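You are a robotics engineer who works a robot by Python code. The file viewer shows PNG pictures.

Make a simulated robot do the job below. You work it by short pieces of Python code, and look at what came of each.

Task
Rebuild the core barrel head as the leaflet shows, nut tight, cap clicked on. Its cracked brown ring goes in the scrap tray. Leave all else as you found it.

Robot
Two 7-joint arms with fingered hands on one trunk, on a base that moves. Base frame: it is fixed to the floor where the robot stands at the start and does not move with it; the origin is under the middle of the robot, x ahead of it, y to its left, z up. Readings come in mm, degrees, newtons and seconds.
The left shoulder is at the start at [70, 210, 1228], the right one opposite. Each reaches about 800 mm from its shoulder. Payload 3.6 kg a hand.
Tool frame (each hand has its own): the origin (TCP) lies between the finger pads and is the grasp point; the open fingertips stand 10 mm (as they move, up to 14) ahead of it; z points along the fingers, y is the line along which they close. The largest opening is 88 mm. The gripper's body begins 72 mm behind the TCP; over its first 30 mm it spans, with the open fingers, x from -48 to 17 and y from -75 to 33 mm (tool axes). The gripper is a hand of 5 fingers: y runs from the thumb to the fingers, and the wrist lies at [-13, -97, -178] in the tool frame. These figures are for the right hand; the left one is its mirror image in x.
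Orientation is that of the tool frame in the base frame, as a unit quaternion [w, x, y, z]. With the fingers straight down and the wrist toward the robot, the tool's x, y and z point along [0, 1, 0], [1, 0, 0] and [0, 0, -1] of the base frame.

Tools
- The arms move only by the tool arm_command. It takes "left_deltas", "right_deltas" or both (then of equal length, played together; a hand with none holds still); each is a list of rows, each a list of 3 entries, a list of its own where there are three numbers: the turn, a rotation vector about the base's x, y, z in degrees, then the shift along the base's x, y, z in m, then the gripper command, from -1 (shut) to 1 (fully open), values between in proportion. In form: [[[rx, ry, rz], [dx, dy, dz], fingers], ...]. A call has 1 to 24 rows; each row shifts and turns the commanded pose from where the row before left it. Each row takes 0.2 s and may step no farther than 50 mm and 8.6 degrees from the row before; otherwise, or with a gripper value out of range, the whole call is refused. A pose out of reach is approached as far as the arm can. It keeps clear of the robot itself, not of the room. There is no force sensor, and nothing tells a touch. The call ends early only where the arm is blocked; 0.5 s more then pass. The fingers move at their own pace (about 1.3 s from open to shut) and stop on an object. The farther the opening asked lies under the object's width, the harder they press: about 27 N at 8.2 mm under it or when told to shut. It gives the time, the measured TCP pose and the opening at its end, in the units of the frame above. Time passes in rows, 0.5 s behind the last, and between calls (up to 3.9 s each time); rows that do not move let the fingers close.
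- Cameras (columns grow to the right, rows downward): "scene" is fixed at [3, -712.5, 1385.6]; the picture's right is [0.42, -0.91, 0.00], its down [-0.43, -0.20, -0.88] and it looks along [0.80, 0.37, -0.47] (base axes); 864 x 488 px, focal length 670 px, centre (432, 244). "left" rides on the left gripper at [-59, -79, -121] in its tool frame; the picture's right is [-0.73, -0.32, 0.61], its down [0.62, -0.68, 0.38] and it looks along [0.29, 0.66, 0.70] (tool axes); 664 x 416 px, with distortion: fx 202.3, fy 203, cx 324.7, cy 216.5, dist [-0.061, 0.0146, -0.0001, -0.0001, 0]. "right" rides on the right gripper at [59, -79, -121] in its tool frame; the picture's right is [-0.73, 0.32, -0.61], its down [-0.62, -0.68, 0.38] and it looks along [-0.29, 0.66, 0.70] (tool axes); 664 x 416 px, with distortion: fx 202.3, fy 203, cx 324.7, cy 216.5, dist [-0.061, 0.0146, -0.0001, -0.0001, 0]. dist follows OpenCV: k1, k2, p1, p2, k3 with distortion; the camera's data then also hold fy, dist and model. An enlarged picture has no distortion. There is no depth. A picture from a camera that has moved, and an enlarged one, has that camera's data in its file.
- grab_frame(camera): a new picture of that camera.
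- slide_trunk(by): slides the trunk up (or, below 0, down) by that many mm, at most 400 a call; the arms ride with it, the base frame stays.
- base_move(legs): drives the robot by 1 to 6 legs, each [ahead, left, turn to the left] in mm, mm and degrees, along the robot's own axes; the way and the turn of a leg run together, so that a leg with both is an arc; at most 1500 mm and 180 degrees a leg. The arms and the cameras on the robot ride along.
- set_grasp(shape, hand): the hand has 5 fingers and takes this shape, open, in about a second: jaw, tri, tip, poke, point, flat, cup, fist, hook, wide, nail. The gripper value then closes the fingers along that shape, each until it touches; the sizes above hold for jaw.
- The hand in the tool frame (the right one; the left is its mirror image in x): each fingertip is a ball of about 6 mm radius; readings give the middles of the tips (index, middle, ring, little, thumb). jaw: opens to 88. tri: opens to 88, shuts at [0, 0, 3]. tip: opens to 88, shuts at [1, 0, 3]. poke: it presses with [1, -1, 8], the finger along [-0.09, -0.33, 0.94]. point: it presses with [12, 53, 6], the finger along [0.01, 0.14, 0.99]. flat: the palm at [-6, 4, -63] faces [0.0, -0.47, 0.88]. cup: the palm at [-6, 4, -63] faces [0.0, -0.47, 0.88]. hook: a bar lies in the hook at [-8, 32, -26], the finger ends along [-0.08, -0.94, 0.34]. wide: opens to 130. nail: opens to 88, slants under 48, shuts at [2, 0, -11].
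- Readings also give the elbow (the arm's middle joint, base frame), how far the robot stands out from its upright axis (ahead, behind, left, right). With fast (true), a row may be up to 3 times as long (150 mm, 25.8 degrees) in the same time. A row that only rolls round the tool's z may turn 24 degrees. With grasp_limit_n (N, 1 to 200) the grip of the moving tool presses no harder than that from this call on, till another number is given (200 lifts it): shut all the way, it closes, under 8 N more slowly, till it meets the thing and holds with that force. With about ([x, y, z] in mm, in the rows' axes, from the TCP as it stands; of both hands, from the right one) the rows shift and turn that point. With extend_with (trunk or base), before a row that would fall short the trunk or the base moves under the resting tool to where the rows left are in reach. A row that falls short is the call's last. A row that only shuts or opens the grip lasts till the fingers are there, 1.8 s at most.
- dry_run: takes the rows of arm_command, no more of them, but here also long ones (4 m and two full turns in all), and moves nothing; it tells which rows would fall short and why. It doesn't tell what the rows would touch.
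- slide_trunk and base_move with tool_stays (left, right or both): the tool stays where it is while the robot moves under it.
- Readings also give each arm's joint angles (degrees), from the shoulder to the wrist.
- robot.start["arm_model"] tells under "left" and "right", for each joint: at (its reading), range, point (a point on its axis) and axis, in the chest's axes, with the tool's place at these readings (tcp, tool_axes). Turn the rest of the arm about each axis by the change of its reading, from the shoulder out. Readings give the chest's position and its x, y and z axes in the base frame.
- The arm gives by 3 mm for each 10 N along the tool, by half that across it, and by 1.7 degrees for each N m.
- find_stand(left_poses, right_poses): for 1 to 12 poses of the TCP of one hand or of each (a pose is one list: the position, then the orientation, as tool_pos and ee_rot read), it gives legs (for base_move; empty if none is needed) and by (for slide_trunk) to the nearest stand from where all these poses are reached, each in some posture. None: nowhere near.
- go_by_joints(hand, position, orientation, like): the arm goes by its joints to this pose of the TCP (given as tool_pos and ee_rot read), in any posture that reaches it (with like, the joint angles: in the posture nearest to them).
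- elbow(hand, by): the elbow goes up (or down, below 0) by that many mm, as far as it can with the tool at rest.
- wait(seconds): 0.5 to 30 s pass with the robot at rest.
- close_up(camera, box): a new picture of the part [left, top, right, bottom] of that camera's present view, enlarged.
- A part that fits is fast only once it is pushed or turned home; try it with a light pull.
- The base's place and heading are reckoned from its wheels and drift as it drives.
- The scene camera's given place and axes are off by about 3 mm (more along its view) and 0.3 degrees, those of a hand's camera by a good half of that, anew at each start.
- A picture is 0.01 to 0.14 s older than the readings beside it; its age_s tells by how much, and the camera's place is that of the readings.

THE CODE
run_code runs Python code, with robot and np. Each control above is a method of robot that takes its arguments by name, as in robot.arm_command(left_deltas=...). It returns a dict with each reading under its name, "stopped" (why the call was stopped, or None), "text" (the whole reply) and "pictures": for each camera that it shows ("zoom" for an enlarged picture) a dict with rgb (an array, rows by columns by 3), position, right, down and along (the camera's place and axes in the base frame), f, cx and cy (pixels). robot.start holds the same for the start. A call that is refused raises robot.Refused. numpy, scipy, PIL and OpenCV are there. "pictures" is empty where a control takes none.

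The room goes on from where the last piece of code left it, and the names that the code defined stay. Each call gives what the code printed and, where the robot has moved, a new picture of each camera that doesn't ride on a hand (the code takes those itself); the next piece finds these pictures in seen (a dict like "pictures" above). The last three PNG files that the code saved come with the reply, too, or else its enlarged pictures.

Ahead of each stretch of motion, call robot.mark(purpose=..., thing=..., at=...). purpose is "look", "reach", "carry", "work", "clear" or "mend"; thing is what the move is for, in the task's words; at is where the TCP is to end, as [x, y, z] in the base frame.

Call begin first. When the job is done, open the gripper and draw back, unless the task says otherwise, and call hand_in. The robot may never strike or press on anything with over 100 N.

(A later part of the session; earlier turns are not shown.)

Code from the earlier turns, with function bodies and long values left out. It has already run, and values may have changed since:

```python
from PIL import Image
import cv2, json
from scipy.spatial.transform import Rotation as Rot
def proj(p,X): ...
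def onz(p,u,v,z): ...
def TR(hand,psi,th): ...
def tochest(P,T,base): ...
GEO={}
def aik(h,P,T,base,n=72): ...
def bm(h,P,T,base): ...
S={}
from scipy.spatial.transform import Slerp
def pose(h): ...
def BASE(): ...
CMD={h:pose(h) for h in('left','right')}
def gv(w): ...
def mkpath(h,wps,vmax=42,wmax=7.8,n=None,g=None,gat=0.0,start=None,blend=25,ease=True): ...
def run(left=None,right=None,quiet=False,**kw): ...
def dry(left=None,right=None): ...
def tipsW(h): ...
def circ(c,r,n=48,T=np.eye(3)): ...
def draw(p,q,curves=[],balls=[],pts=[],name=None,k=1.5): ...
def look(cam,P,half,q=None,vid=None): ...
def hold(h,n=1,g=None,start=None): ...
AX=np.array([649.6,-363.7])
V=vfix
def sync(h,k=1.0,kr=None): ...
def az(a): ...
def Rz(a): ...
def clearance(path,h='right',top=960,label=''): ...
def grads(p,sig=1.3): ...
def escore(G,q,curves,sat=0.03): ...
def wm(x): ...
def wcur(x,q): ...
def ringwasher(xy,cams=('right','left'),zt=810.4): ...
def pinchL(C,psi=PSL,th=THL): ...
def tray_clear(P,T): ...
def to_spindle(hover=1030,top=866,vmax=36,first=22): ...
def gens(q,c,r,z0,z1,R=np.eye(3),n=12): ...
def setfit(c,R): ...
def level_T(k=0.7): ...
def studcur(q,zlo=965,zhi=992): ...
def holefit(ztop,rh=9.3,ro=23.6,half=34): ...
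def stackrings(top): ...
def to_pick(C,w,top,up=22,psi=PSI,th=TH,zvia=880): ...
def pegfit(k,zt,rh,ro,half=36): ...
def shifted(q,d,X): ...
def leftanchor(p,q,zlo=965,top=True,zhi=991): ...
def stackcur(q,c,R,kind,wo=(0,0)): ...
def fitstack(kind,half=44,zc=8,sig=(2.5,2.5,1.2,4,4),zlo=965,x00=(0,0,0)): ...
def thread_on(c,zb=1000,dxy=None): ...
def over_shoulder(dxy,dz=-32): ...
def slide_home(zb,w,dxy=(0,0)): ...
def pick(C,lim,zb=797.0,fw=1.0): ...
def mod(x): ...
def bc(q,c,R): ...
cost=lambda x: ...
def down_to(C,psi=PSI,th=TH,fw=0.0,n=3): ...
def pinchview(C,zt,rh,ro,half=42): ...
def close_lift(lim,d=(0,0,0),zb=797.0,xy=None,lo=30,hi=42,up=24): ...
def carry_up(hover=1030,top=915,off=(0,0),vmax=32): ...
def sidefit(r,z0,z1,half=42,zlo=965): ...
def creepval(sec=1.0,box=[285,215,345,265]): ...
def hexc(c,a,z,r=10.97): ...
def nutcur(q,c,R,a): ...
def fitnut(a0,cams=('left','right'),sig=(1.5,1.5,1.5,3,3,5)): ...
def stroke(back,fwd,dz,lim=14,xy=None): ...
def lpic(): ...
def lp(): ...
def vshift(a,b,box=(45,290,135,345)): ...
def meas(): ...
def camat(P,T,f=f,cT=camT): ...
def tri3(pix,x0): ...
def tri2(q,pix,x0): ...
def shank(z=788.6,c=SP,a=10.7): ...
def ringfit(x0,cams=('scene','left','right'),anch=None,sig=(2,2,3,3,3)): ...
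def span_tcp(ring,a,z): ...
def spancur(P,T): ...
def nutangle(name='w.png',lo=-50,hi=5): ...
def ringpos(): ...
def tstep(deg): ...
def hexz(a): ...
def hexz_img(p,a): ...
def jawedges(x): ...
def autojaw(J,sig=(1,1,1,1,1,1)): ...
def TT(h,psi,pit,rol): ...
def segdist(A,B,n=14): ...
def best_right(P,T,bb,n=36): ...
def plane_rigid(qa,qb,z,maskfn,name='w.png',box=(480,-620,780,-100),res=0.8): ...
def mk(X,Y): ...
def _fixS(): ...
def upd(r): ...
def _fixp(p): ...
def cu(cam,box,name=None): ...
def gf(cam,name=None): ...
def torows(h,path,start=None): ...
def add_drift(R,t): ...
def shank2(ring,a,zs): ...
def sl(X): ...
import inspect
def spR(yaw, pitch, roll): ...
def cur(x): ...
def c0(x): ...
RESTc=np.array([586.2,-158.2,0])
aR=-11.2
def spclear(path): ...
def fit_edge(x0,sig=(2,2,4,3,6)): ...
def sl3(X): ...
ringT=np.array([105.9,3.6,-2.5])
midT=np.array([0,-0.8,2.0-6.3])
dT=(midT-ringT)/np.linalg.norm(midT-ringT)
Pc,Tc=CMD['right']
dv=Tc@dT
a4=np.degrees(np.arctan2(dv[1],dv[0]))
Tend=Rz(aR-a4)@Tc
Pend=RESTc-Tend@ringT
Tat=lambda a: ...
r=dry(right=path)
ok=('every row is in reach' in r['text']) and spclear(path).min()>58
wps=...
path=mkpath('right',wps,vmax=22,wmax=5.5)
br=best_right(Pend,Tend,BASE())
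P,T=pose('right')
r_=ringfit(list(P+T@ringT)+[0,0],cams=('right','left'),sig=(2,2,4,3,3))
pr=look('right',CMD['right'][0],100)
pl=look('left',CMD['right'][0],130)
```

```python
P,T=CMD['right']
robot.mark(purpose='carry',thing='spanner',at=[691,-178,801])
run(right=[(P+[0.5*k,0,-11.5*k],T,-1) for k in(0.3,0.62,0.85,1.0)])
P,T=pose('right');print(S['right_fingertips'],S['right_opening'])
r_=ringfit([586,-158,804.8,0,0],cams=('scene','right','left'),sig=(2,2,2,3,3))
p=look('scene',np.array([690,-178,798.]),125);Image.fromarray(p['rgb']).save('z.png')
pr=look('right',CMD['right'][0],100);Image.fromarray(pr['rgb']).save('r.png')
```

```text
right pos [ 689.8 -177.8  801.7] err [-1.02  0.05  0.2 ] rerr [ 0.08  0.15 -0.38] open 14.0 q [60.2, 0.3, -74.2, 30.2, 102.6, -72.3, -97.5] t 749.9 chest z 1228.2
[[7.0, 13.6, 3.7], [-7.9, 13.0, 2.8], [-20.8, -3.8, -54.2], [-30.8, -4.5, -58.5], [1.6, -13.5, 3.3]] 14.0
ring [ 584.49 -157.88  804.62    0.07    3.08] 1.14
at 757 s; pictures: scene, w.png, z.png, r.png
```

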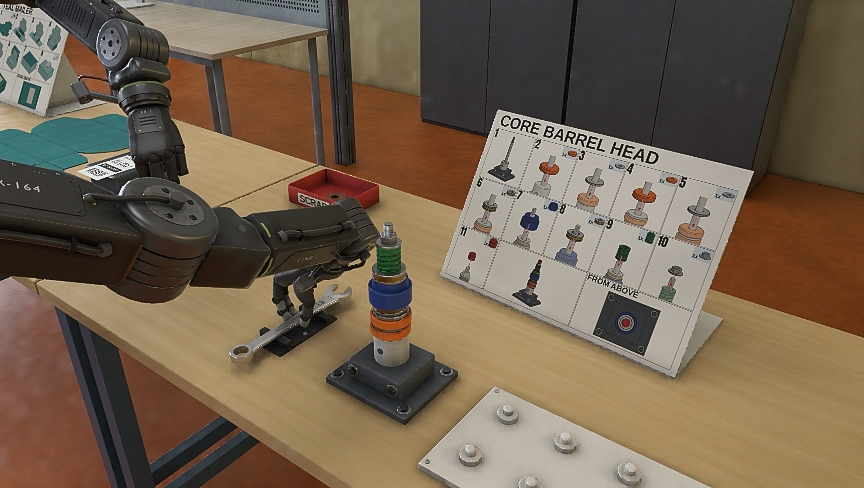

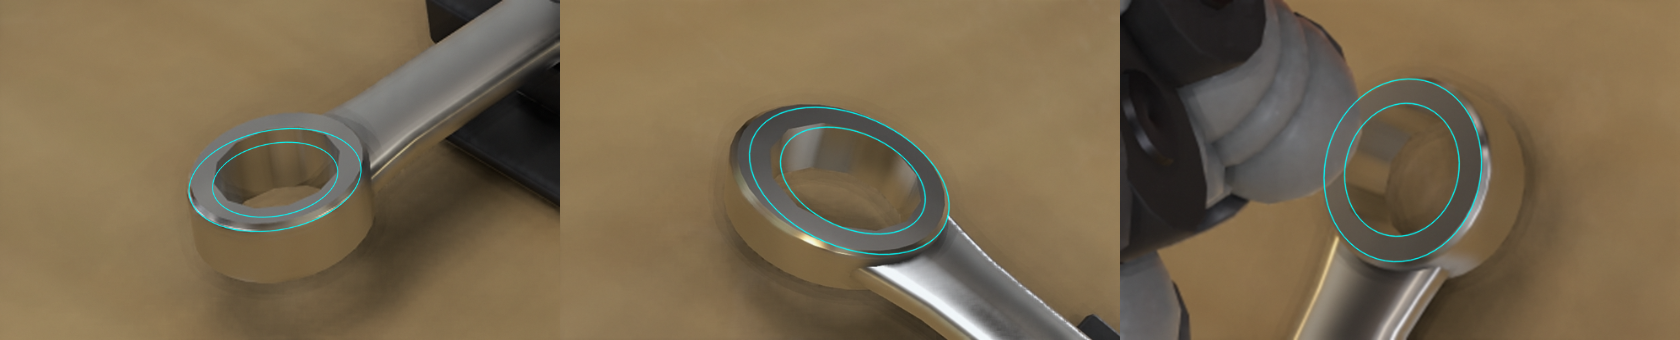

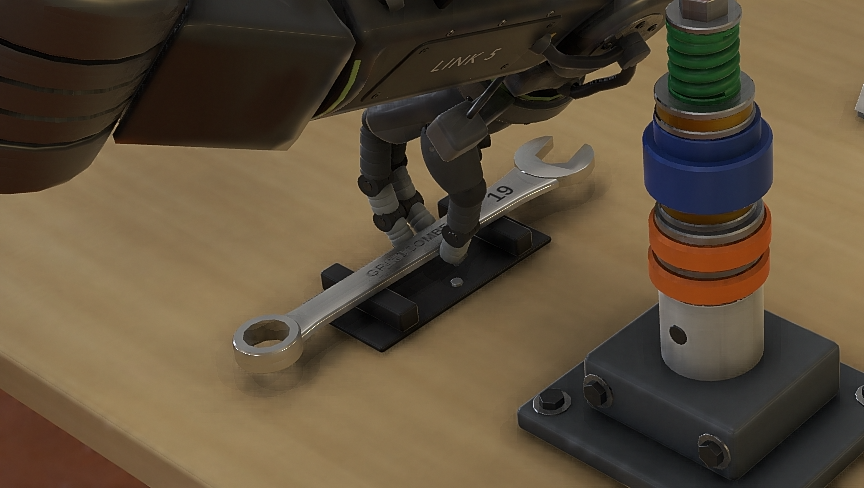

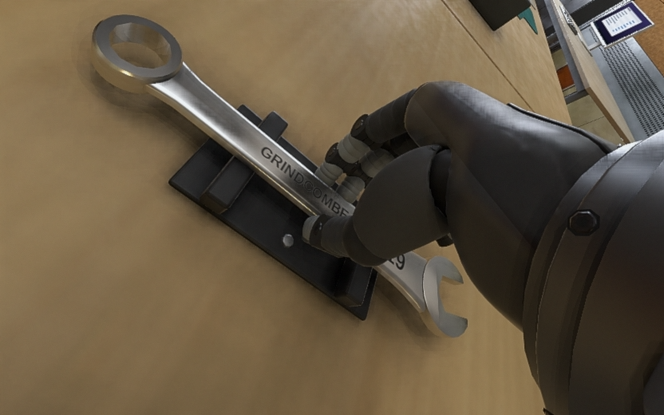

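```python
print({k:S[k] for k in ['trunk travel left (down, up)','robot x, y, heading','stands out','chest position','chest axes']},BASE())
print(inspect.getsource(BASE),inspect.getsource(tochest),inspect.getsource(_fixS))
for h in GEO: print(h,{k:(np.round(v,1) if k in('S','E','W','lo','hi','Wt') else None) for k,v in GEO[h].items() if k in('S','E','W','lo','hi','Wt')},GEO[h]['d'][[0,-1]])
print(pose('left'),S['left_elbow'],S['left_joint angles'])
CAP=np.array([242,-691,9.])
for bx,by,hd in[(200,-169,-34),(200,-250,-34),(180,-300,-34),(150,-280,-34),(200,-220,-20),(200,-300,-10),(150,-250,-50)]:
    out=[]
    for cz in(800,740,680,620):
        m=[(bm('right',CAP+[0,0,6],TR('right',ps,90),(bx,by,hd,cz)),ps) for ps in range(-60,121,20)]
        out.append((cz,max(m)))
    ml=[(bm('left',np.r_[AX,1030],TR('left',ps,90),(bx,by,hd,1228)),ps) for ps in range(-180,180,20)]
    print(bx,by,hd,'dist',round(np.hypot(bx-70*np.cos(np.radians(hd))-242,by-70*np.sin(np.radians(hd))+691)),out,'left',max(ml))
```

```text
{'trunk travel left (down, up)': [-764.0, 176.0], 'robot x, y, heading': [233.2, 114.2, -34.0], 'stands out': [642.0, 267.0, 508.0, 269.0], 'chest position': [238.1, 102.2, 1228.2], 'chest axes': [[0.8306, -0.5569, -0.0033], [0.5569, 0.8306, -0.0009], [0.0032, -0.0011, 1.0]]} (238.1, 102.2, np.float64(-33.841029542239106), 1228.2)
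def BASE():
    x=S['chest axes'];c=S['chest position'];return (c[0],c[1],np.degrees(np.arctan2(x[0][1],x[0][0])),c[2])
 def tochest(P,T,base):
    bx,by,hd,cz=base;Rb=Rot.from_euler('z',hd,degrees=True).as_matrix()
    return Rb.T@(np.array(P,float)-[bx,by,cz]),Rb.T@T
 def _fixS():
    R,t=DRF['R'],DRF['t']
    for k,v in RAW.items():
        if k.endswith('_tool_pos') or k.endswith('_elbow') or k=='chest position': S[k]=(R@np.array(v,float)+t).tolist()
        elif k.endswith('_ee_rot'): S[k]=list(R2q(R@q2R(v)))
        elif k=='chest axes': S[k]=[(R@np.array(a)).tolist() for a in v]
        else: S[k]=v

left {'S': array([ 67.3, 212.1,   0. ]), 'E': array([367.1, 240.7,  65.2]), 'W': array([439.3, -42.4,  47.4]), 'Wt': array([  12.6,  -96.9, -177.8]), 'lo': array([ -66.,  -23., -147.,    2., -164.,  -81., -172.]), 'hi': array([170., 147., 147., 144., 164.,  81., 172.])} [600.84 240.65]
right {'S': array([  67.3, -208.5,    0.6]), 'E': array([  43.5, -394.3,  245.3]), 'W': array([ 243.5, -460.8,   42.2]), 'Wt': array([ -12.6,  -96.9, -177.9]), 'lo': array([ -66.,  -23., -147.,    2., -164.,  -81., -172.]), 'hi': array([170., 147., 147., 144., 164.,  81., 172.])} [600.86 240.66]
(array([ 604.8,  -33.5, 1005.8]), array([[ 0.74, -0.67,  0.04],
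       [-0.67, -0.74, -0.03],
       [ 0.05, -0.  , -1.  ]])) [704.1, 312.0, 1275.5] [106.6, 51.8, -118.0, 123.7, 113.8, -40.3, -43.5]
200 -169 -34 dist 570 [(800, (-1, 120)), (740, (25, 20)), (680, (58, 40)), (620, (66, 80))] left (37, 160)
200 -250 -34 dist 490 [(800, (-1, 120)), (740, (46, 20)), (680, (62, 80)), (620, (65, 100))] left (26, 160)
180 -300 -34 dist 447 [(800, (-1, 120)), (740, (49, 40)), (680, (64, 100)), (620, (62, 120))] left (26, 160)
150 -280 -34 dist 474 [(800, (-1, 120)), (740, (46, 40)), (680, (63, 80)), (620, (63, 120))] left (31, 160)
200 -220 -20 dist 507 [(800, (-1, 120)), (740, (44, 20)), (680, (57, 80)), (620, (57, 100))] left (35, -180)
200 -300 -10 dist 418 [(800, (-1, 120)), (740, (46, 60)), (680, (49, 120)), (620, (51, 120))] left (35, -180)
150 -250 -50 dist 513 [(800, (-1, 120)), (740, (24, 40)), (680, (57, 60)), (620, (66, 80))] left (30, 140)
at 757 s; pictures: none, as the robot has not moved
```

```python
B1=(115,-300,-10,1228)
print('floor',[(ps,bm('right',CAP+[0,0,6],TR('right',ps,90),B1[:3]+(730,))) for ps in range(0,181,15)])
print('spindle',[(ps,bm('left',np.r_[AX,1025],TR('left',ps,90),B1)) for ps in range(110,260,15)])
def frame(z,ang):
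    z=z/np.linalg.norm(z);h=np.cross([0,0,1.],z);h/=np.linalg.norm(h);v=np.cross(z,h);a=np.radians(ang)
    y=h*np.cos(a)+v*np.sin(a);return np.stack([np.cross(y,z),y,z],1)
HO=np.array([590,-330,1110.])
TLs=TR('left',175,90);TRf=TR('right',100,90)
res=[]
for daz in(-130,-115,-100,-85,-70):
  for el in(0,-20,-40):
    d=az(daz)*np.cos(np.radians(el))+np.array([0,0,np.sin(np.radians(el))])
    for ang in range(0,360,20):
        TL=frame(d,ang);ml=bm('left',HO,TL,B1)
        if ml<20: continue
        for sg in(1,-1):
            y=Rot.from_rotvec(d*np.radians(sg*103)).apply(TL[:,1]);TRr=np.stack([np.cross(y,-d),y,-d],1)
            mr=bm('right',HO,TRr,B1)
            if mr<20: continue
            aL=np.degrees(Rot.from_matrix(TL@TLs.T).magnitude());aR_=np.degrees(Rot.from_matrix(TRr@TRf.T).magnitude())
            res.append((round(aL+aR_),daz,el,ang,sg,ml,mr,round(aL),round(aR_),TL[:,1].round(2),y.round(2)))
res.sort(key=lambda r:r[0])
for r in res[:25]: print(r)
print(len(res))
```

```text
floor [(0, 32), (15, 38), (30, 44), (45, 43), (60, 51), (75, 50), (90, 46), (105, 41), (120, 34), (135, 25), (150, -1), (165, -1), (180, -1)]
spindle [(110, -1), (125, 1), (140, 13), (155, 22), (170, 31), (185, 35), (200, 38), (215, 36), (230, 33), (245, 27)]
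(180, -85, 0, 100, -1, 27, 32, 90, 90, array([-0.17, -0.02,  0.98]), array([ 0.99,  0.09, -0.05]))
(180, -85, -20, 100, -1, 39, 38, 70, 110, array([-0.14, -0.35,  0.93]), array([ 0.99,  0.1 , -0.05]))
(180, -85, -40, 100, -1, 34, 45, 50, 130, array([-0.12, -0.65,  0.75]), array([ 0.99,  0.12, -0.04]))
(181, -70, 0, 100, -1, 36, 42, 91, 90, array([-0.16, -0.06,  0.98]), array([ 0.94,  0.34, -0.05]))
(182, -70, -20, 100, -1, 27, 38, 71, 110, array([-0.05, -0.38,  0.93]), array([ 0.93,  0.36, -0.05]))
(182, -70, -20, 120, -1, 32, 40, 70, 112, array([-0.37, -0.45,  0.81]), array([0.93, 0.23, 0.27]))
(182, -70, -40, 100, -1, 22, 33, 52, 130, array([ 0.05, -0.65,  0.75]), array([ 0.93,  0.37, -0.04]))
(182, -70, -40, 120, -1, 29, 34, 50, 131, array([-0.28, -0.69,  0.66]), array([0.96, 0.15, 0.22]))
(183, -100, -20, 100, -1, 22, 29, 71, 112, array([-0.23, -0.3 ,  0.93]), array([ 0.99, -0.16, -0.05]))
(183, -100, -40, 100, -1, 30, 39, 52, 131, array([-0.28, -0.59,  0.75]), array([ 0.99, -0.14, -0.04]))
(183, -85, -20, 120, -1, 29, 44, 72, 110, array([-0.47, -0.34,  0.81]), array([ 0.96, -0.02,  0.27]))
(183, -70, 0, 120, -1, 34, 46, 90, 93, array([-0.47, -0.17,  0.87]), array([0.9 , 0.33, 0.29]))
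(184, -100, -40, 80, -1, 39, 34, 50, 134, array([ 0.06, -0.65,  0.75]), array([ 0.95,  0.09, -0.3 ]))
(184, -85, -40, 120, -1, 37, 42, 54, 130, array([-0.45, -0.6 ,  0.66]), array([ 0.97, -0.1 ,  0.22]))
(185, -85, 0, 80, -1, 40, 30, 92, 93, array([0.17, 0.02, 0.98]), array([ 0.92,  0.08, -0.39]))
(185, -85, -20, 80, -1, 31, 35, 72, 112, array([ 0.2 , -0.32,  0.93]), array([ 0.91,  0.21, -0.37]))
(185, -85, -40, 80, -1, 26, 42, 54, 132, array([ 0.23, -0.62,  0.75]), array([ 0.9 ,  0.33, -0.3 ]))
(186, -100, -20, 80, -1, 37, 26, 70, 115, array([ 0.11, -0.36,  0.93]), array([ 0.93, -0.03, -0.37]))
(186, -70, 0, 80, -1, 31, 43, 95, 91, array([0.16, 0.06, 0.98]), array([ 0.86,  0.31, -0.39]))
(188, -115, -40, 80, -1, 25, 29, 51, 137, array([-0.11, -0.65,  0.75]), array([ 0.94, -0.16, -0.3 ]))
(188, -100, 0, 80, -1, 25, 20, 90, 98, array([ 0.17, -0.03,  0.98]), array([ 0.91, -0.16, -0.39]))
(188, -70, -20, 80, -1, 20, 37, 77, 111, array([ 0.28, -0.26,  0.93]), array([ 0.82,  0.44, -0.37]))
(190, -70, -20, 140, -1, 36, 29, 74, 117, array([-0.64, -0.47,  0.6 ]), array([0.82, 0.08, 0.57]))
(190, -70, -40, 140, -1, 35, 24, 56, 134, array([-0.58, -0.65,  0.49]), array([ 0.88, -0.09,  0.46]))
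(192, -85, -20, 140, -1, 20, 42, 79, 113, array([-0.74, -0.29,  0.6 ]), array([ 0.81, -0.14,  0.57]))
133
at 757 s; pictures: none, as the robot has not moved
```

```python
B1=(115,-235,-10,1228);HO=np.array([590,-275,1110.])
d=az(-85)*np.cos(np.radians(-20))+np.array([0,0,np.sin(np.radians(-20))])
TLh=frame(d,100);y=Rot.from_rotvec(d*np.radians(-103)).apply(TLh[:,1]);TRh=np.stack([np.cross(y,-d),y,-d],1)
print('HO',bm('left',HO,TLh,B1),bm('right',HO,TRh,B1))
for cz in(740,720,700): print('floor',cz,[(ps,bm('right',CAP+[0,0,6],TR('right',ps,90),B1[:3]+(cz,))) for ps in range(45,121,15)])
print('spindle',[(ps,bm('left',np.r_[AX,1025],TR('left',ps,90),B1)) for ps in range(140,230,15)])
B0=BASE()
def fromB(P,T,Ba,Bb):
    p,t=tochest(P,T,Ba);R=Rz(Bb[2]);return R@p+[Bb[0],Bb[1],Bb[3]],R@t
def ofchest(p,B): return Rz(B[2])@np.array(p,float)+[B[0],B[1],B[3]]
PRt,TRt=fromB(np.r_[CAP[:2],680],TR('right',80,90),B1,B0);print(PRt)
TLt=fromB(HO,TLh,B1,B0)[1];PLt=ofchest([240,110,-190],B0);print(PLt)
Q,m,e=aik('left',PLt,TLt,B0,24)
for i in range(len(m)):
    if m[i]>10: print(int(m[i]),tochest(e[i],np.eye(3),B0)[0].round(),Q[i].round())
P,T=CMD['right'];go=gv(34)
rp=[(P+[0,0,-0.7],T,gv(24)),(P+[0,0,-0.7],T,go)]
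rp+=mkpath('right',[(P+[0,1,30],T),(np.array([665,-168,865.]),Rz(-12)@T),(np.array([580,-165,875.]),TR('right',130,90)),(np.array([450,-230,860.]),TR('right',95,90)),(np.array([300,-320,790.]),TR('right',68,90)),(PRt,TRt)],g=go,start=rp[-1][:2])
lp=hold('left',4)+mkpath('left',[(PLt,TLt)],n=len(rp)-5)
print(len(rp),len(lp));clearance(rp)
dry(left=lp,right=rp)
```

```text
HO 39 38
floor 740 [(45, 41), (60, 36), (75, 28), (90, -1), (105, -1), (120, -1)]
floor 720 [(45, 44), (60, 48), (75, 43), (90, 35), (105, 24), (120, -1)]
floor 700 [(45, 42), (60, 50), (75, 53), (90, 48), (105, 40), (120, 31)]
spindle [(140, 10), (155, 23), (170, 31), (185, 37), (200, 37), (215, 36)]
[ 169.95 -366.22  680.2 ]
[ 498.7    59.91 1038.2 ]
23 22
clear  {'cam': 67, 'brk': 63, 'wrist': 14, 'base': 58, 'body': 94, 'palm': 115, 'thenar': 88, 'thumb': 101, 'index': 141}
23 rows: every row is in reach
left fingertips at the last pose, as now bent (base frame): [[493.0, 66.0, 1037.0], [510.0, 65.0, 1034.0], [536.0, 103.0, 1054.0], [546.0, 103.0, 1056.0], [500.0, 64.0, 1042.0]]
right fingertips at the last pose, as now bent (base frame): [[187.0, -364.0, 677.0], [178.0, -375.0, 677.0], [157.0, -376.0, 735.0], [151.0, -384.0, 739.0], [161.0, -353.0, 678.0]]
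at 759 s; pictures: scene
```

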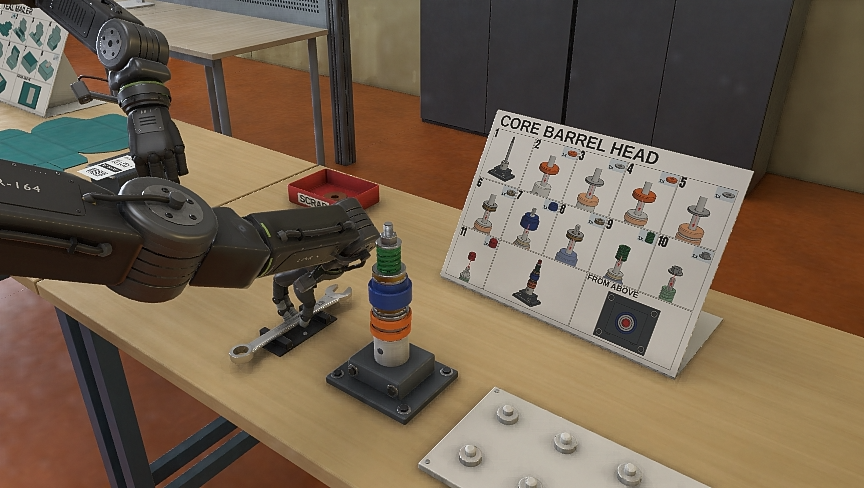

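```python
qL=np.array(S['left_joint angles']);out=[]
for x in(200,240,270):
  for y in(40,120,200,280):
    for z in(-120,-200,-280):
      for nm,Tt in[('ho',TLt),('half',Slerp([0,1],Rot.from_matrix([CMD['left'][1],TLt]))(0.5).as_matrix()),('down',CMD['left'][1])]:
        Pp=ofchest([x,y,z],B0);Q,m,e=aik('left',Pp,Tt,B0,24)
        if not len(m): continue
        i=np.argmax(m);ec=tochest(e[i],np.eye(3),B0)[0];ex=max(tochest(e[j],np.eye(3),B0)[0][0] for j in range(len(m)))
        out.append((int(m[i]),x,y,z,nm,ec.round(),round(ex),Q[i].round()))
out.sort(key=lambda r:-r[0])
for o in out[:25]: print(o)
```

```text
(25, 270, 40, -280, 'ho', array([  28.,  417., -227.]), 233, array([-16.,  45., -31., 118., -29.,  48.,  48.]))
(24, 240, 120, -280, 'ho', array([  66.,  493., -126.]), 179, array([ -9.,  70., -49., 118.,   4.,  57.,  18.]))
(24, 240, 280, -280, 'half', array([ 79., 515.,  53.]), 290, array([  4., 105., -59., 119.,  -1.,  56.,  27.]))
(24, 270, 120, -280, 'ho', array([  73.,  487., -140.]), 178, array([ -6.,  67., -47., 115.,   1.,  57.,  24.]))
(24, 270, 280, -280, 'half', array([ 89., 517.,  39.]), 288, array([ -3., 101., -47., 115.,  -2.,  57.,  33.]))
(22, 200, 120, -280, 'ho', array([   6.,  483., -134.]), 122, array([-35.,  64., -25., 122.,  -9.,  58.,  25.]))
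(22, 240, 40, -280, 'ho', array([ -26.,  387., -236.]), 236, array([-28.,  37., -19., 122., -42.,  54.,  56.]))
(20, 200, 280, -280, 'half', array([ 70., 512.,  72.]), 245, array([  6., 109., -68., 123.,   1.,  56.,  19.]))
(20, 270, 280, -200, 'half', array([ 78., 498., 113.]), 230, array([  4., 116., -49., 123.,   7.,  61.,  34.]))
(18, 200, 40, -280, 'ho', array([ -81.,  354., -229.]), 241, array([-39.,  29., -12., 125., -51.,  61.,  59.]))
(17, 270, 200, -280, 'half', array([145., 506.,  48.]), 293, array([-40., 108., -13., 127.,  13.,  41.,  21.]))
(16, 240, 280, -200, 'half', array([ 17., 505.,  81.]), 228, array([ 36., 113., -75., 127.,  -7.,  61.,  45.]))
(14, 270, 120, -200, 'ho', array([ -37.,  390., -229.]), 108, array([-31.,  35.,   7., 129., -41.,  64.,  78.]))
(14, 270, 200, -200, 'ho', array([  6., 499., -94.]), 150, array([-48.,  68.,  11., 121.,  -3.,  66.,  44.]))
(14, 270, 280, -120, 'half', array([ 13., 493., 115.]), 140, array([ 32., 119., -57., 127.,   0.,  66.,  55.]))
(13, 240, 200, -280, 'half', array([142., 505.,  61.]), 299, array([-35., 110., -24., 131.,  17.,  41.,  12.]))
(13, 240, 280, -120, 'half', array([-14., 483., 123.]), 126, array([ 38., 123., -64., 131.,  -1.,  68.,  53.]))
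(12, 200, 280, -200, 'half', array([ -4., 493., 104.]), 229, array([ 36., 120., -81., 131.,  -7.,  62.,  38.]))
(12, 270, 200, -120, 'ho', array([  7., 513., -23.]), 95, array([  94.,  106., -127.,  132.,   10.,   63.,   43.]))
(11, 240, 200, -200, 'ho', array([ -45.,  474., -118.]), 149, array([-54.,  57.,  18., 125., -14.,  69.,  53.]))
(11, 270, 280, -280, 'down', array([ 95., 511.,  71.]), 353, array([ -2., 106., -31., 133., -53.,  41.,  90.]))
(10, 200, 200, -200, 'ho', array([ 32., 518.,  -2.]), 155, array([  64.,  100., -124.,  128.,   10.,   71.,   15.]))
(10, 240, 120, -200, 'ho', array([ -63.,  402., -204.]), 106, array([-40.,  38.,   8., 133., -38.,  63.,  72.]))
(10, 270, 40, -200, 'ho', array([ -29.,  327., -269.]), 231, array([-26.,  23.,  -5., 133., -60.,  60.,  87.]))
(9, 240, 200, -280, 'ho', array([  16.,  493., -115.]), 117, array([-37.,  68., -13., 110.,  -5.,  72.,  31.]))
at 759 s; pictures: none, as the robot has not moved
```

```python
PLt=ofchest([250,110,-270],B0);print(PLt,bm('left',PLt,TLt,B0))
lp=hold('left',4)+mkpath('left',[(PLt,TLt)],n=len(rp)-5)
r=dry(left=lp,right=rp)
if 'every row is in reach' in r['text']:
    robot.mark(purpose='clear',thing='spanner',at=PRt.round().tolist())
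    run(left=lp,right=rp)
    print(S['left_elbow'],S['right_elbow'],S['stands out'],BASE())
    pr=gf('right','r.png');pl=gf('left','l.png')
    p=look('scene',np.array([690,-178,798.]),125);Image.fromarray(p['rgb']).save('z.png')
```

```text
[507.    54.34 958.2 ] 24
23 rows: every row is in reach
left fingertips at the last pose, as now bent (base frame): [[502.0, 60.0, 957.0], [519.0, 60.0, 955.0], [545.0, 98.0, 974.0], [555.0, 98.0, 976.0], [508.0, 59.0, 962.0]]
right fingertips at the last pose, as now bent (base frame): [[186.0, -363.0, 677.0], [178.0, -375.0, 677.0], [157.0, -376.0, 735.0], [151.0, -384.0, 739.0], [160.0, -354.0, 678.0]]
left pos [506.7  55.  957.9] err [-0.3   0.66 -0.3 ] rerr [-0.02  0.01 -0.15] open 0.0 q [-28.2, 56.0, -19.0, 119.5, 162.5, -57.0, -139.1] t 768.7 chest z 1227.9
right pos [ 169.6 -366.8  680.2] err [-0.35 -0.58  0.  ] rerr [ 0.09  0.31 -0.21] open 32.9 q [-3.2, 78.9, -78.7, 98.2, -60.7, -33.7, 143.7] t 768.7 chest z 1227.9
[496.6, 479.40000000000003, 1056.1] [9.1, -357.59999999999997, 1139.8] [290.0, 267.0, 538.0, 567.0] (233.7, 103.5, np.float64(-33.841029542239106), 1227.9)
at 771 s; pictures: scene, r.png, l.png, z.png
```

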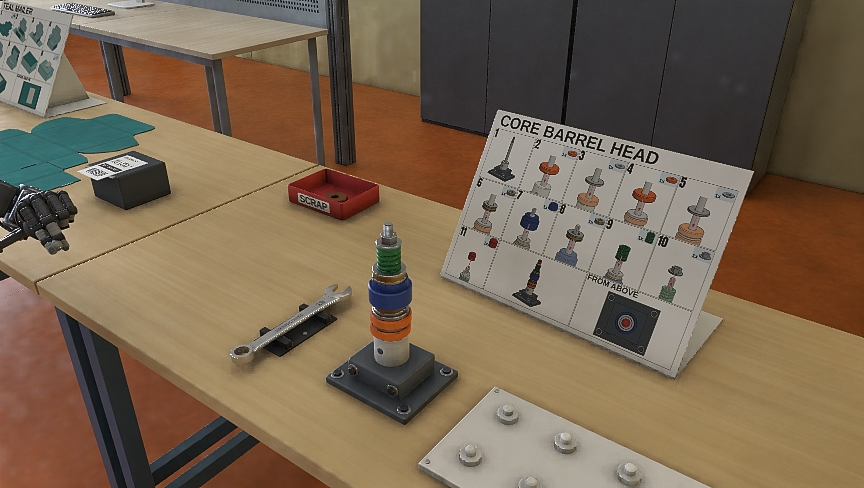

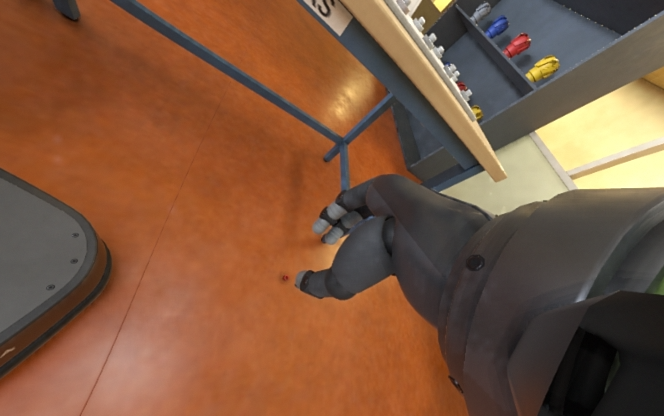

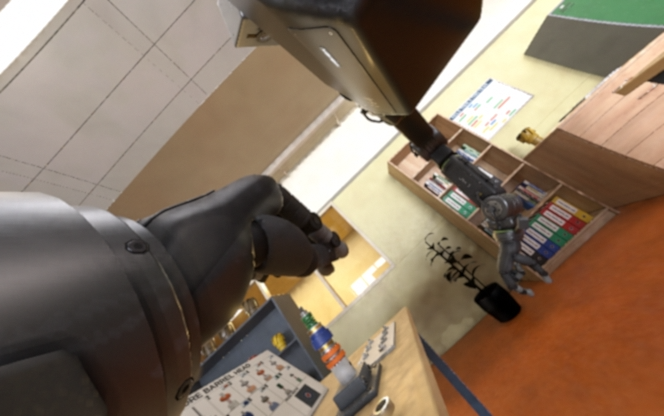

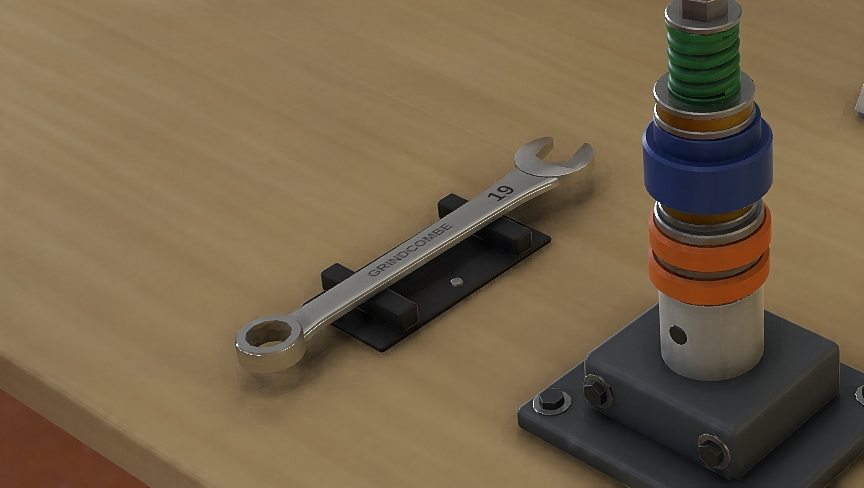

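```python
pc=cu('right',[255,258,315,298]);Image.fromarray(pc['rgb']).save('z.png')
print('cap',onz(pr,285,278,15))
print('leg far',onz(pr,326,160,0),'left leg',onz(pr,72,18,0))
s0=robot.start['pictures']['scene']['rgb'];s1=gf('scene')['rgb']
a=np.hstack([cv2.resize(np.ascontiguousarray(s[180:400,200:480]),None,fx=2.2,fy=2.2,interpolation=cv2.INTER_CUBIC) for s in(s0,s1)]);Image.fromarray(a).save('w.png')
p2=cu('right',[280,100,480,260]);Image.fromarray(p2['rgb']).save('t.png')
```

```text
cap [ 243.64 -691.36   15.  ]
leg far [ 1000.12 -1055.59     0.  ] left leg [1223.38  136.09    0.  ]
at 775 s; pictures: z.png, w.png, t.png
```

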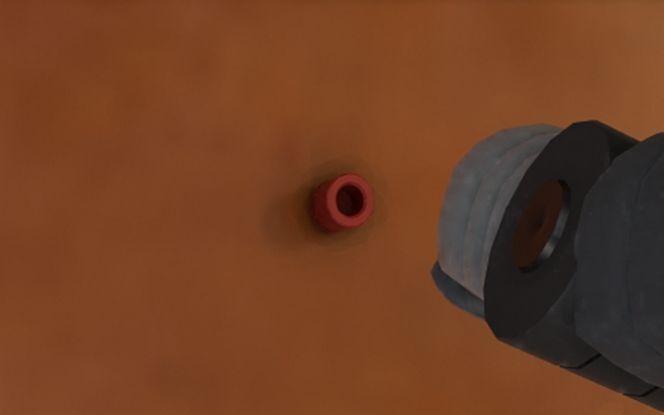

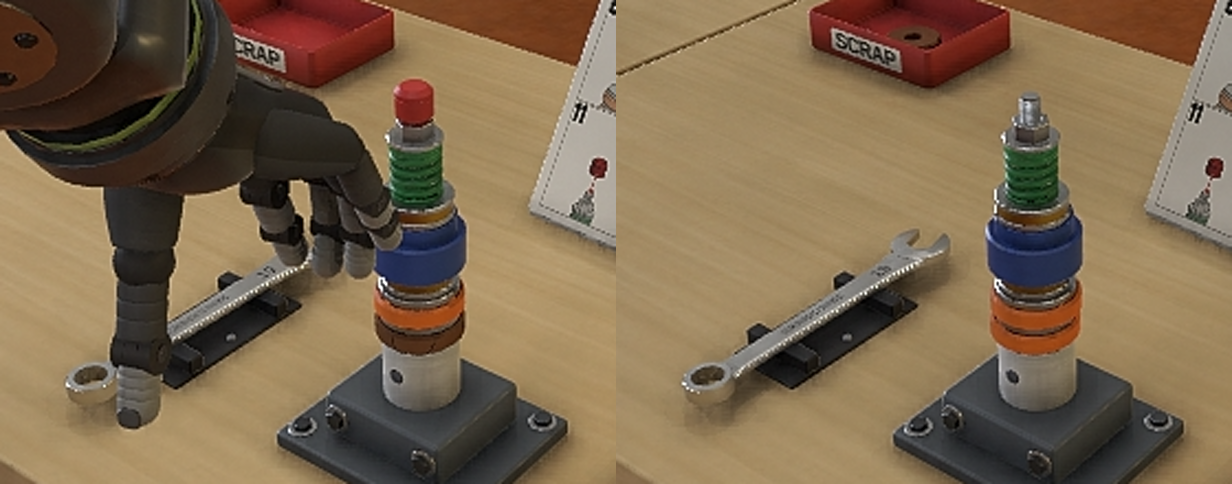

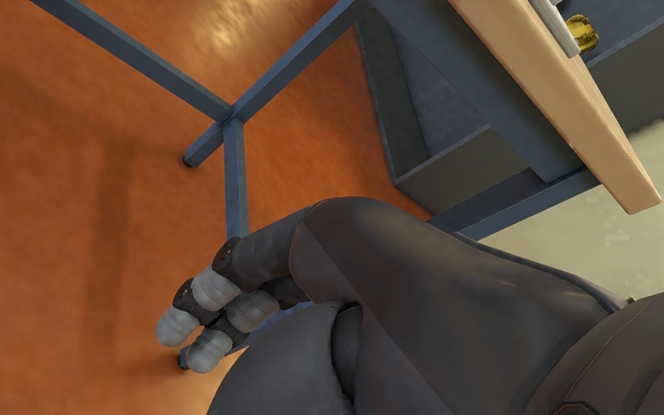

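```python
B0=BASE();th=np.radians(B1[2]-B0[2]);dB=Rz(-B0[2])@np.array([B1[0]-B0[0],B1[1]-B0[1],0])
leg=Rz(-np.degrees(th)/2)@dB/(np.sin(th/2)/(th/2));print(leg,np.degrees(th))
robot.mark(purpose='mend',thing='red cap',at=[243,-691,680])
r=upd(robot.base_move(legs=[[float(leg[0]),float(leg[1]),float(np.degrees(th))]]));print(r['stopped'])
for h in('left','right'): sync(h,1.0)
print(BASE(),pose('right')[0],pose('left')[0],S['stands out'],S['left_elbow'],S['right_elbow'])
pr=gf('right','r.png');pl=gf('left','l.png')
pc=look('right',CAP,60);Image.fromarray(pc['rgb']).save('z.png')
```

```text
[  16.37 -360.94    0.  ] 23.841029542239106
None
(111.5, -249.0, np.float64(-10.416566973090145), 1227.4) [ 238.4 -702.5  679.8] [ 381.2 -181.   959.2] [290.0, 267.0, 534.0, 572.0] [200.4, 206.0, 1057.1] [88.9, -753.6, 1144.4]
at 780 s; pictures: scene, r.png, l.png, z.png
```

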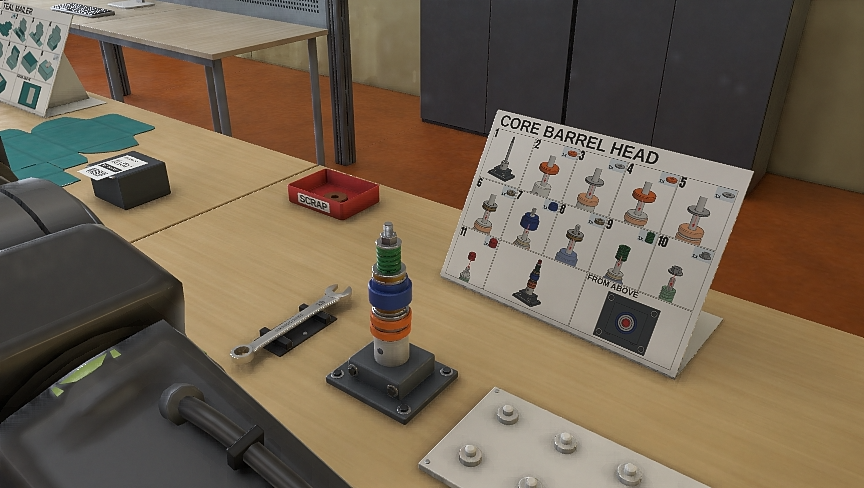

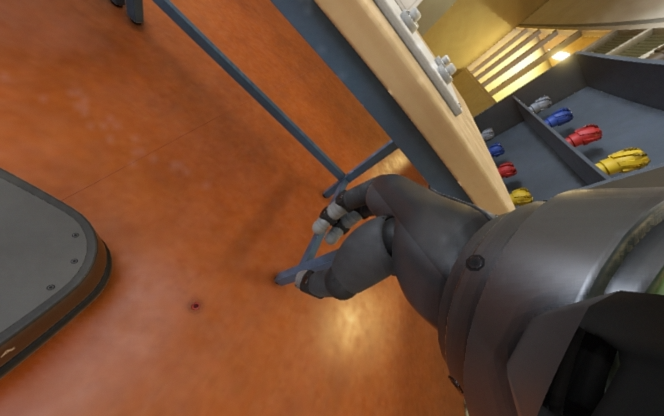

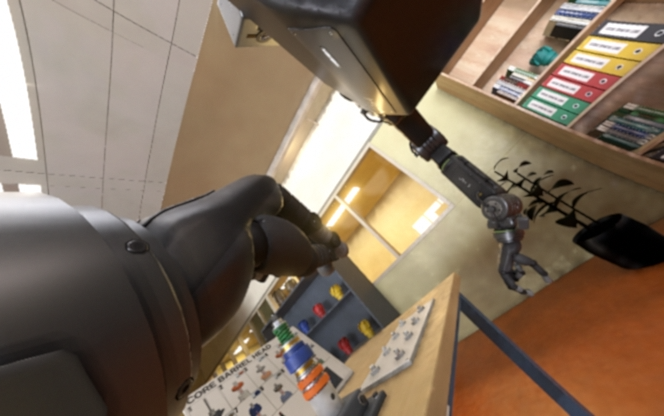

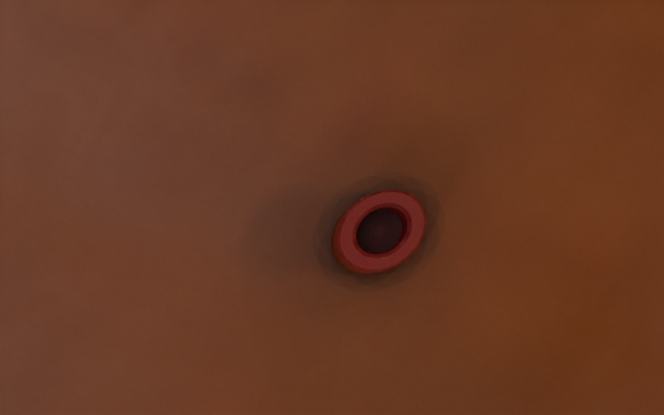

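```python
c=onz(pc,383,229,17.7);print('cap',c)
CAP=np.r_[c[:2],9.]
pls=look('left',np.r_[AX,920],130);draw(pls,pls,curves=[circ(np.r_[AX,z],r) for z,r in[(1021.7,5),(995,16),(948,21),(870,23)]],name='w.png',k=1.3)
# bench edge as the right camera sees it
for uv in[(345,0),(400,70),(470,160)]: print(onz(pr,*uv,780.5))
print(proj(pr,np.array([[555+0.2*y,y,780.5] for y in(-500,-600,-700,-800)])).round())
print('leg',onz(pr,279,280,0))
```

```text
cap [ 239.26 -704.93   17.7 ]
[ 323.51 -621.49  780.5 ]
[ 317.79 -667.03  780.5 ]
[ 318.22 -755.54  780.5 ]
[[ 228. -240.]
 [ 343.  -39.]
 [ 416.   63.]
 [ 471.  142.]]
leg [ 423.72 -951.86    0.  ]
at 783 s; pictures: w.png
```

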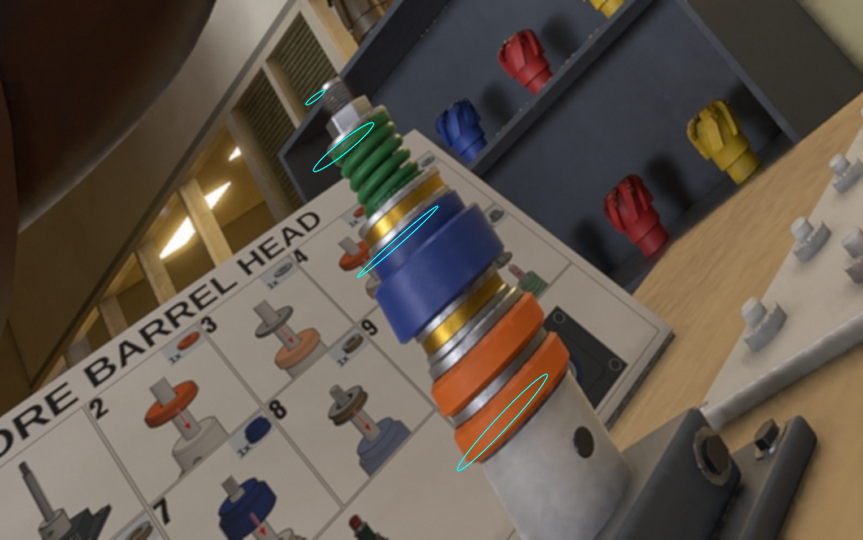

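```python
for z in(150,200,250,300,350): print(z,tochest(onz(pr,60,295,z),np.eye(3),BASE())[0].round(),tochest(onz(pr,60,200,z),np.eye(3),BASE())[0].round())
add_drift(np.eye(3),np.array([4.4,13.5,0]));CAP=CAP+[4.4,13.5,0];print(BASE(),CAP,pose('right')[0])
P,T=pose('left');print('left wrist',P+T@np.array([13,-97,-178.]),'cam',P+T@np.array([-59,-79,-121.]))
```

```text
150 [   98.  -185. -1077.] [  242.   -30. -1077.]
200 [  101.  -199. -1027.] [  233.   -55. -1027.]
250 [ 103. -212. -977.] [ 224.  -81. -977.]
300 [ 105. -226. -927.] [ 216. -106. -927.]
350 [ 108. -239. -877.] [ 207. -131. -877.]
(115.9, -235.5, np.float64(-10.416566973090145), 1227.4) [ 243.66 -691.43    9.  ] [ 242.8 -689.   679.8]
left wrist [399.31  33.38 932.38] cam [329.93 -27.69 917.76]
at 783 s; pictures: none, as the robot has not moved
```

```python
robot.mark(purpose='reach',thing='red cap',at=[243,-689,165])
for by in(-400,-115):
    r=upd(robot.slide_trunk(by=by));print(r['stopped'],BASE())
    if r['stopped']: break
for h in('left','right'): sync(h,1.0)
print(pose('right'),S['right_joint angles'],S['right_elbow'],pose('left')[0])
pr=gf('right','r.png')
pc=look('right',CAP,25);Image.fromarray(pc['rgb']).save('z.png')
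```

```text
None (115.0, -230.89999999999998, np.float64(-10.462682859034203), 829.5)
None (114.2, -230.5, np.float64(-10.462682859034203), 712.4)
(array([ 242.9, -687.8,  165.4]), array([[ 0.18,  0.98, -0.  ],
       [ 0.98, -0.18, -0.  ],
       [-0.  , -0.  , -1.  ]])) [-3.2, 79.0, -78.6, 98.2, -60.6, -33.6, 143.6] [93.60000000000001, -738.0, 625.3] [ 386.4 -165.   444.5]
at 793 s; pictures: scene, r.png, z.png
```

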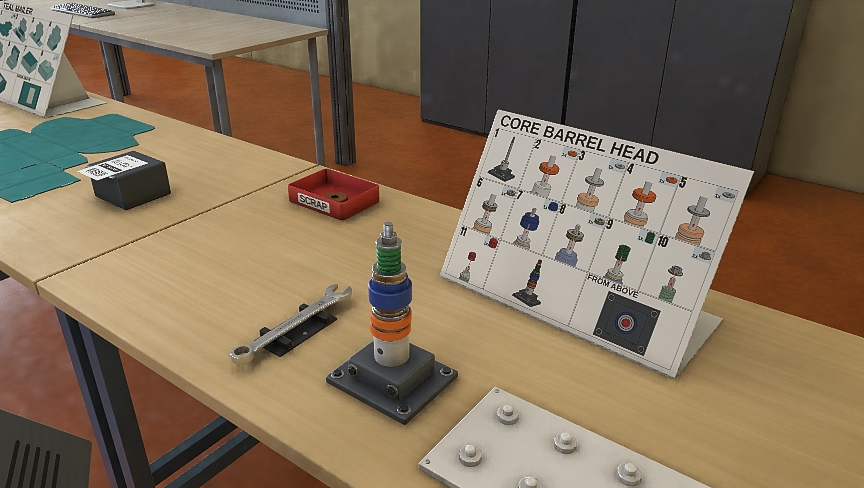

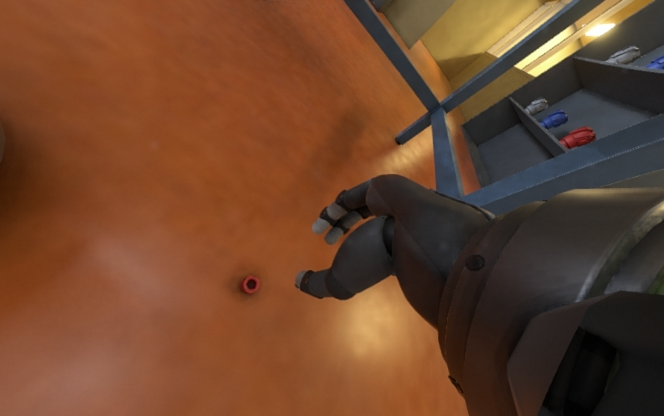

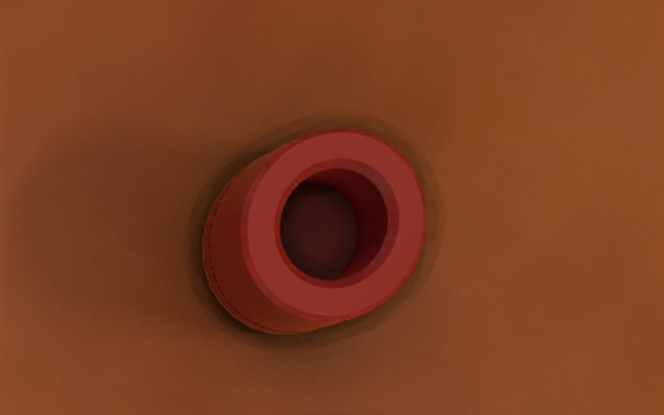

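```python
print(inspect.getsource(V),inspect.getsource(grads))
q=V(pc);G=grads(pc);c=onz(q,336,222,17.7);print(c)
from scipy.optimize import minimize
def rad_profile(c,G=G,q=q): 
    rs=np.arange(4,13,0.1);return rs,np.array([escore(G,q,[circ(c,r,90)],sat=0.02) for r in rs])
best=None
for r0 in(10.2,):
    s=minimize(lambda x:-escore(G,q,[circ([x[0],x[1],17.7],x[2],90),circ([x[0],x[1],17.7],x[3],90)],sat=0.02),[c[0],c[1],10.2,7.1],method='Nelder-Mead',options=dict(initial_simplex=np.array([c[0],c[1],10.2,7.1])+np.r_[np.zeros((1,4)),np.eye(4)*.3]))
    print(s.x,s.fun)
cc=np.r_[s.x[:2],17.7]
draw(pc,q,curves=[circ(cc,s.x[2]),circ(cc,s.x[3]),circ(cc-[0,0,0.8],11),circ(cc-[0,0,15],11),circ(cc-[0,0,1],6)],name='w.png')
```

```text
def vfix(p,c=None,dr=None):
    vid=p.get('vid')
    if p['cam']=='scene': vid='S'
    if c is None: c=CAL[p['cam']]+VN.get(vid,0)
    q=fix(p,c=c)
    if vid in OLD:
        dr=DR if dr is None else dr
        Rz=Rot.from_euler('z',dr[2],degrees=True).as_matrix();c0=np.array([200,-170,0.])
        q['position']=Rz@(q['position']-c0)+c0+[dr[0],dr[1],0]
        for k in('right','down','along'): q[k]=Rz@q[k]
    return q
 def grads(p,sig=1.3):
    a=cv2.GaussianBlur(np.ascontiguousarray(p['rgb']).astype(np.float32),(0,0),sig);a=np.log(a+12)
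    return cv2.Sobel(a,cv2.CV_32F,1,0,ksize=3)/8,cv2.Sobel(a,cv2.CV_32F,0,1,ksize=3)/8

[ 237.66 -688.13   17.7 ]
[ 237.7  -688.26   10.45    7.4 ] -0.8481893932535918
at 793 s; pictures: w.png
```

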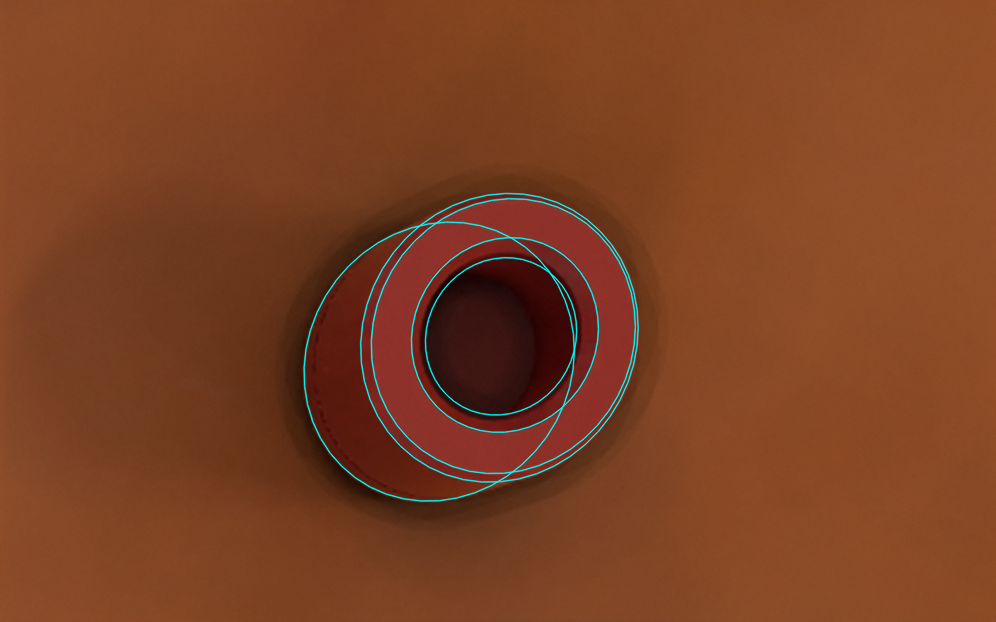

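```python
Tf=TR('right',80,90);Pf=np.r_[cc[:2],14.7]-Tf[:,1]*0.8
path=mkpath('right',[(Pf+[0,0,30],Tf)],vmax=35,g=gv(38))
r=dry(right=path+mkpath('right',[(Pf,Tf)],vmax=10,start=path[-1][:2]))
robot.mark(purpose='reach',thing='red cap',at=Pf.round().tolist())
run(right=path)
def capcur(c,R=np.eye(3)):
    c=np.array(c,float);return [circ(c,10.45,90,R),circ(c,7.4,90,R)]
def capfit(c0,fixz=False):
    pc=look('right',np.array(c0)-[0,0,5],28);q=V(pc);G=grads(pc)
    f=lambda x:-escore(G,q,capcur([x[0],x[1],c0[2] if fixz else x[2]]),sat=0.02)
    rng=np.random.default_rng(0);X0=np.array(c0)+rng.normal(size=(1200,3))*[2,2,2];cs=[f(x) for x in X0];best=None
    for a in X0[np.argsort(cs)[:6]]:
        s=minimize(f,a,method='Nelder-Mead',options=dict(initial_simplex=a+np.r_[np.zeros((1,3)),np.eye(3)*.4]))
        if best is None or s.fun<best.fun: best=s
    c=best.x.copy()
    if fixz: c[2]=c0[2]
    draw(pc,q,curves=capcur(c)+[circ(c-[0,0,15],11)],balls=list(tipsW('right')[[0,1,4]]),name='w.png',k=1.3);return c,best.fun
P,T=pose('right')
for fz in(True,False):
    c,f=capfit(cc,fz);print(c,f,'in tool',T.T@(c-P))
print(S['right_fingertips'])
```

```text
9 rows: right hand would fall short: row 8 (row 8: joint 7 at its end (1 is at the shoulder); short by 8.0 mm and 0.0 degrees; another posture of the arm reaches the last pose; with extend_with the robot looks for a place from which the rows are in reach)
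right fingertips at the last pose, as now bent (base frame): [[259.0, -692.0, 11.0], [256.0, -707.0, 11.0], [225.0, -715.0, 61.0], [223.0, -723.0, 66.0], [211.0, -691.0, 11.0]]
right pos [ 234.5 -687.6   45.3] err [-2.41  0.52  0.6 ] rerr [ 0.01  0.16 -0.07] open 36.5 q [-2.0, 55.1, -78.9, 61.9, -85.9, -29.6, 167.5] t 797.0 chest z 712.5
[ 240.42 -688.18   17.7 ] -0.7888055006931816 in tool [ 0.47  6.01 27.58]
[ 240.03 -687.72   18.6 ] -0.7865592941568574 in tool [ 0.85  5.54 26.68]
[[6.7, 25.5, 2.9], [-7.8, 25.6, 3.9], [-21.2, -5.8, -47.0], [-29.8, -6.9, -51.2], [-0.2, -24.2, 3.0]]
at 801 s; pictures: scene, w.png
```

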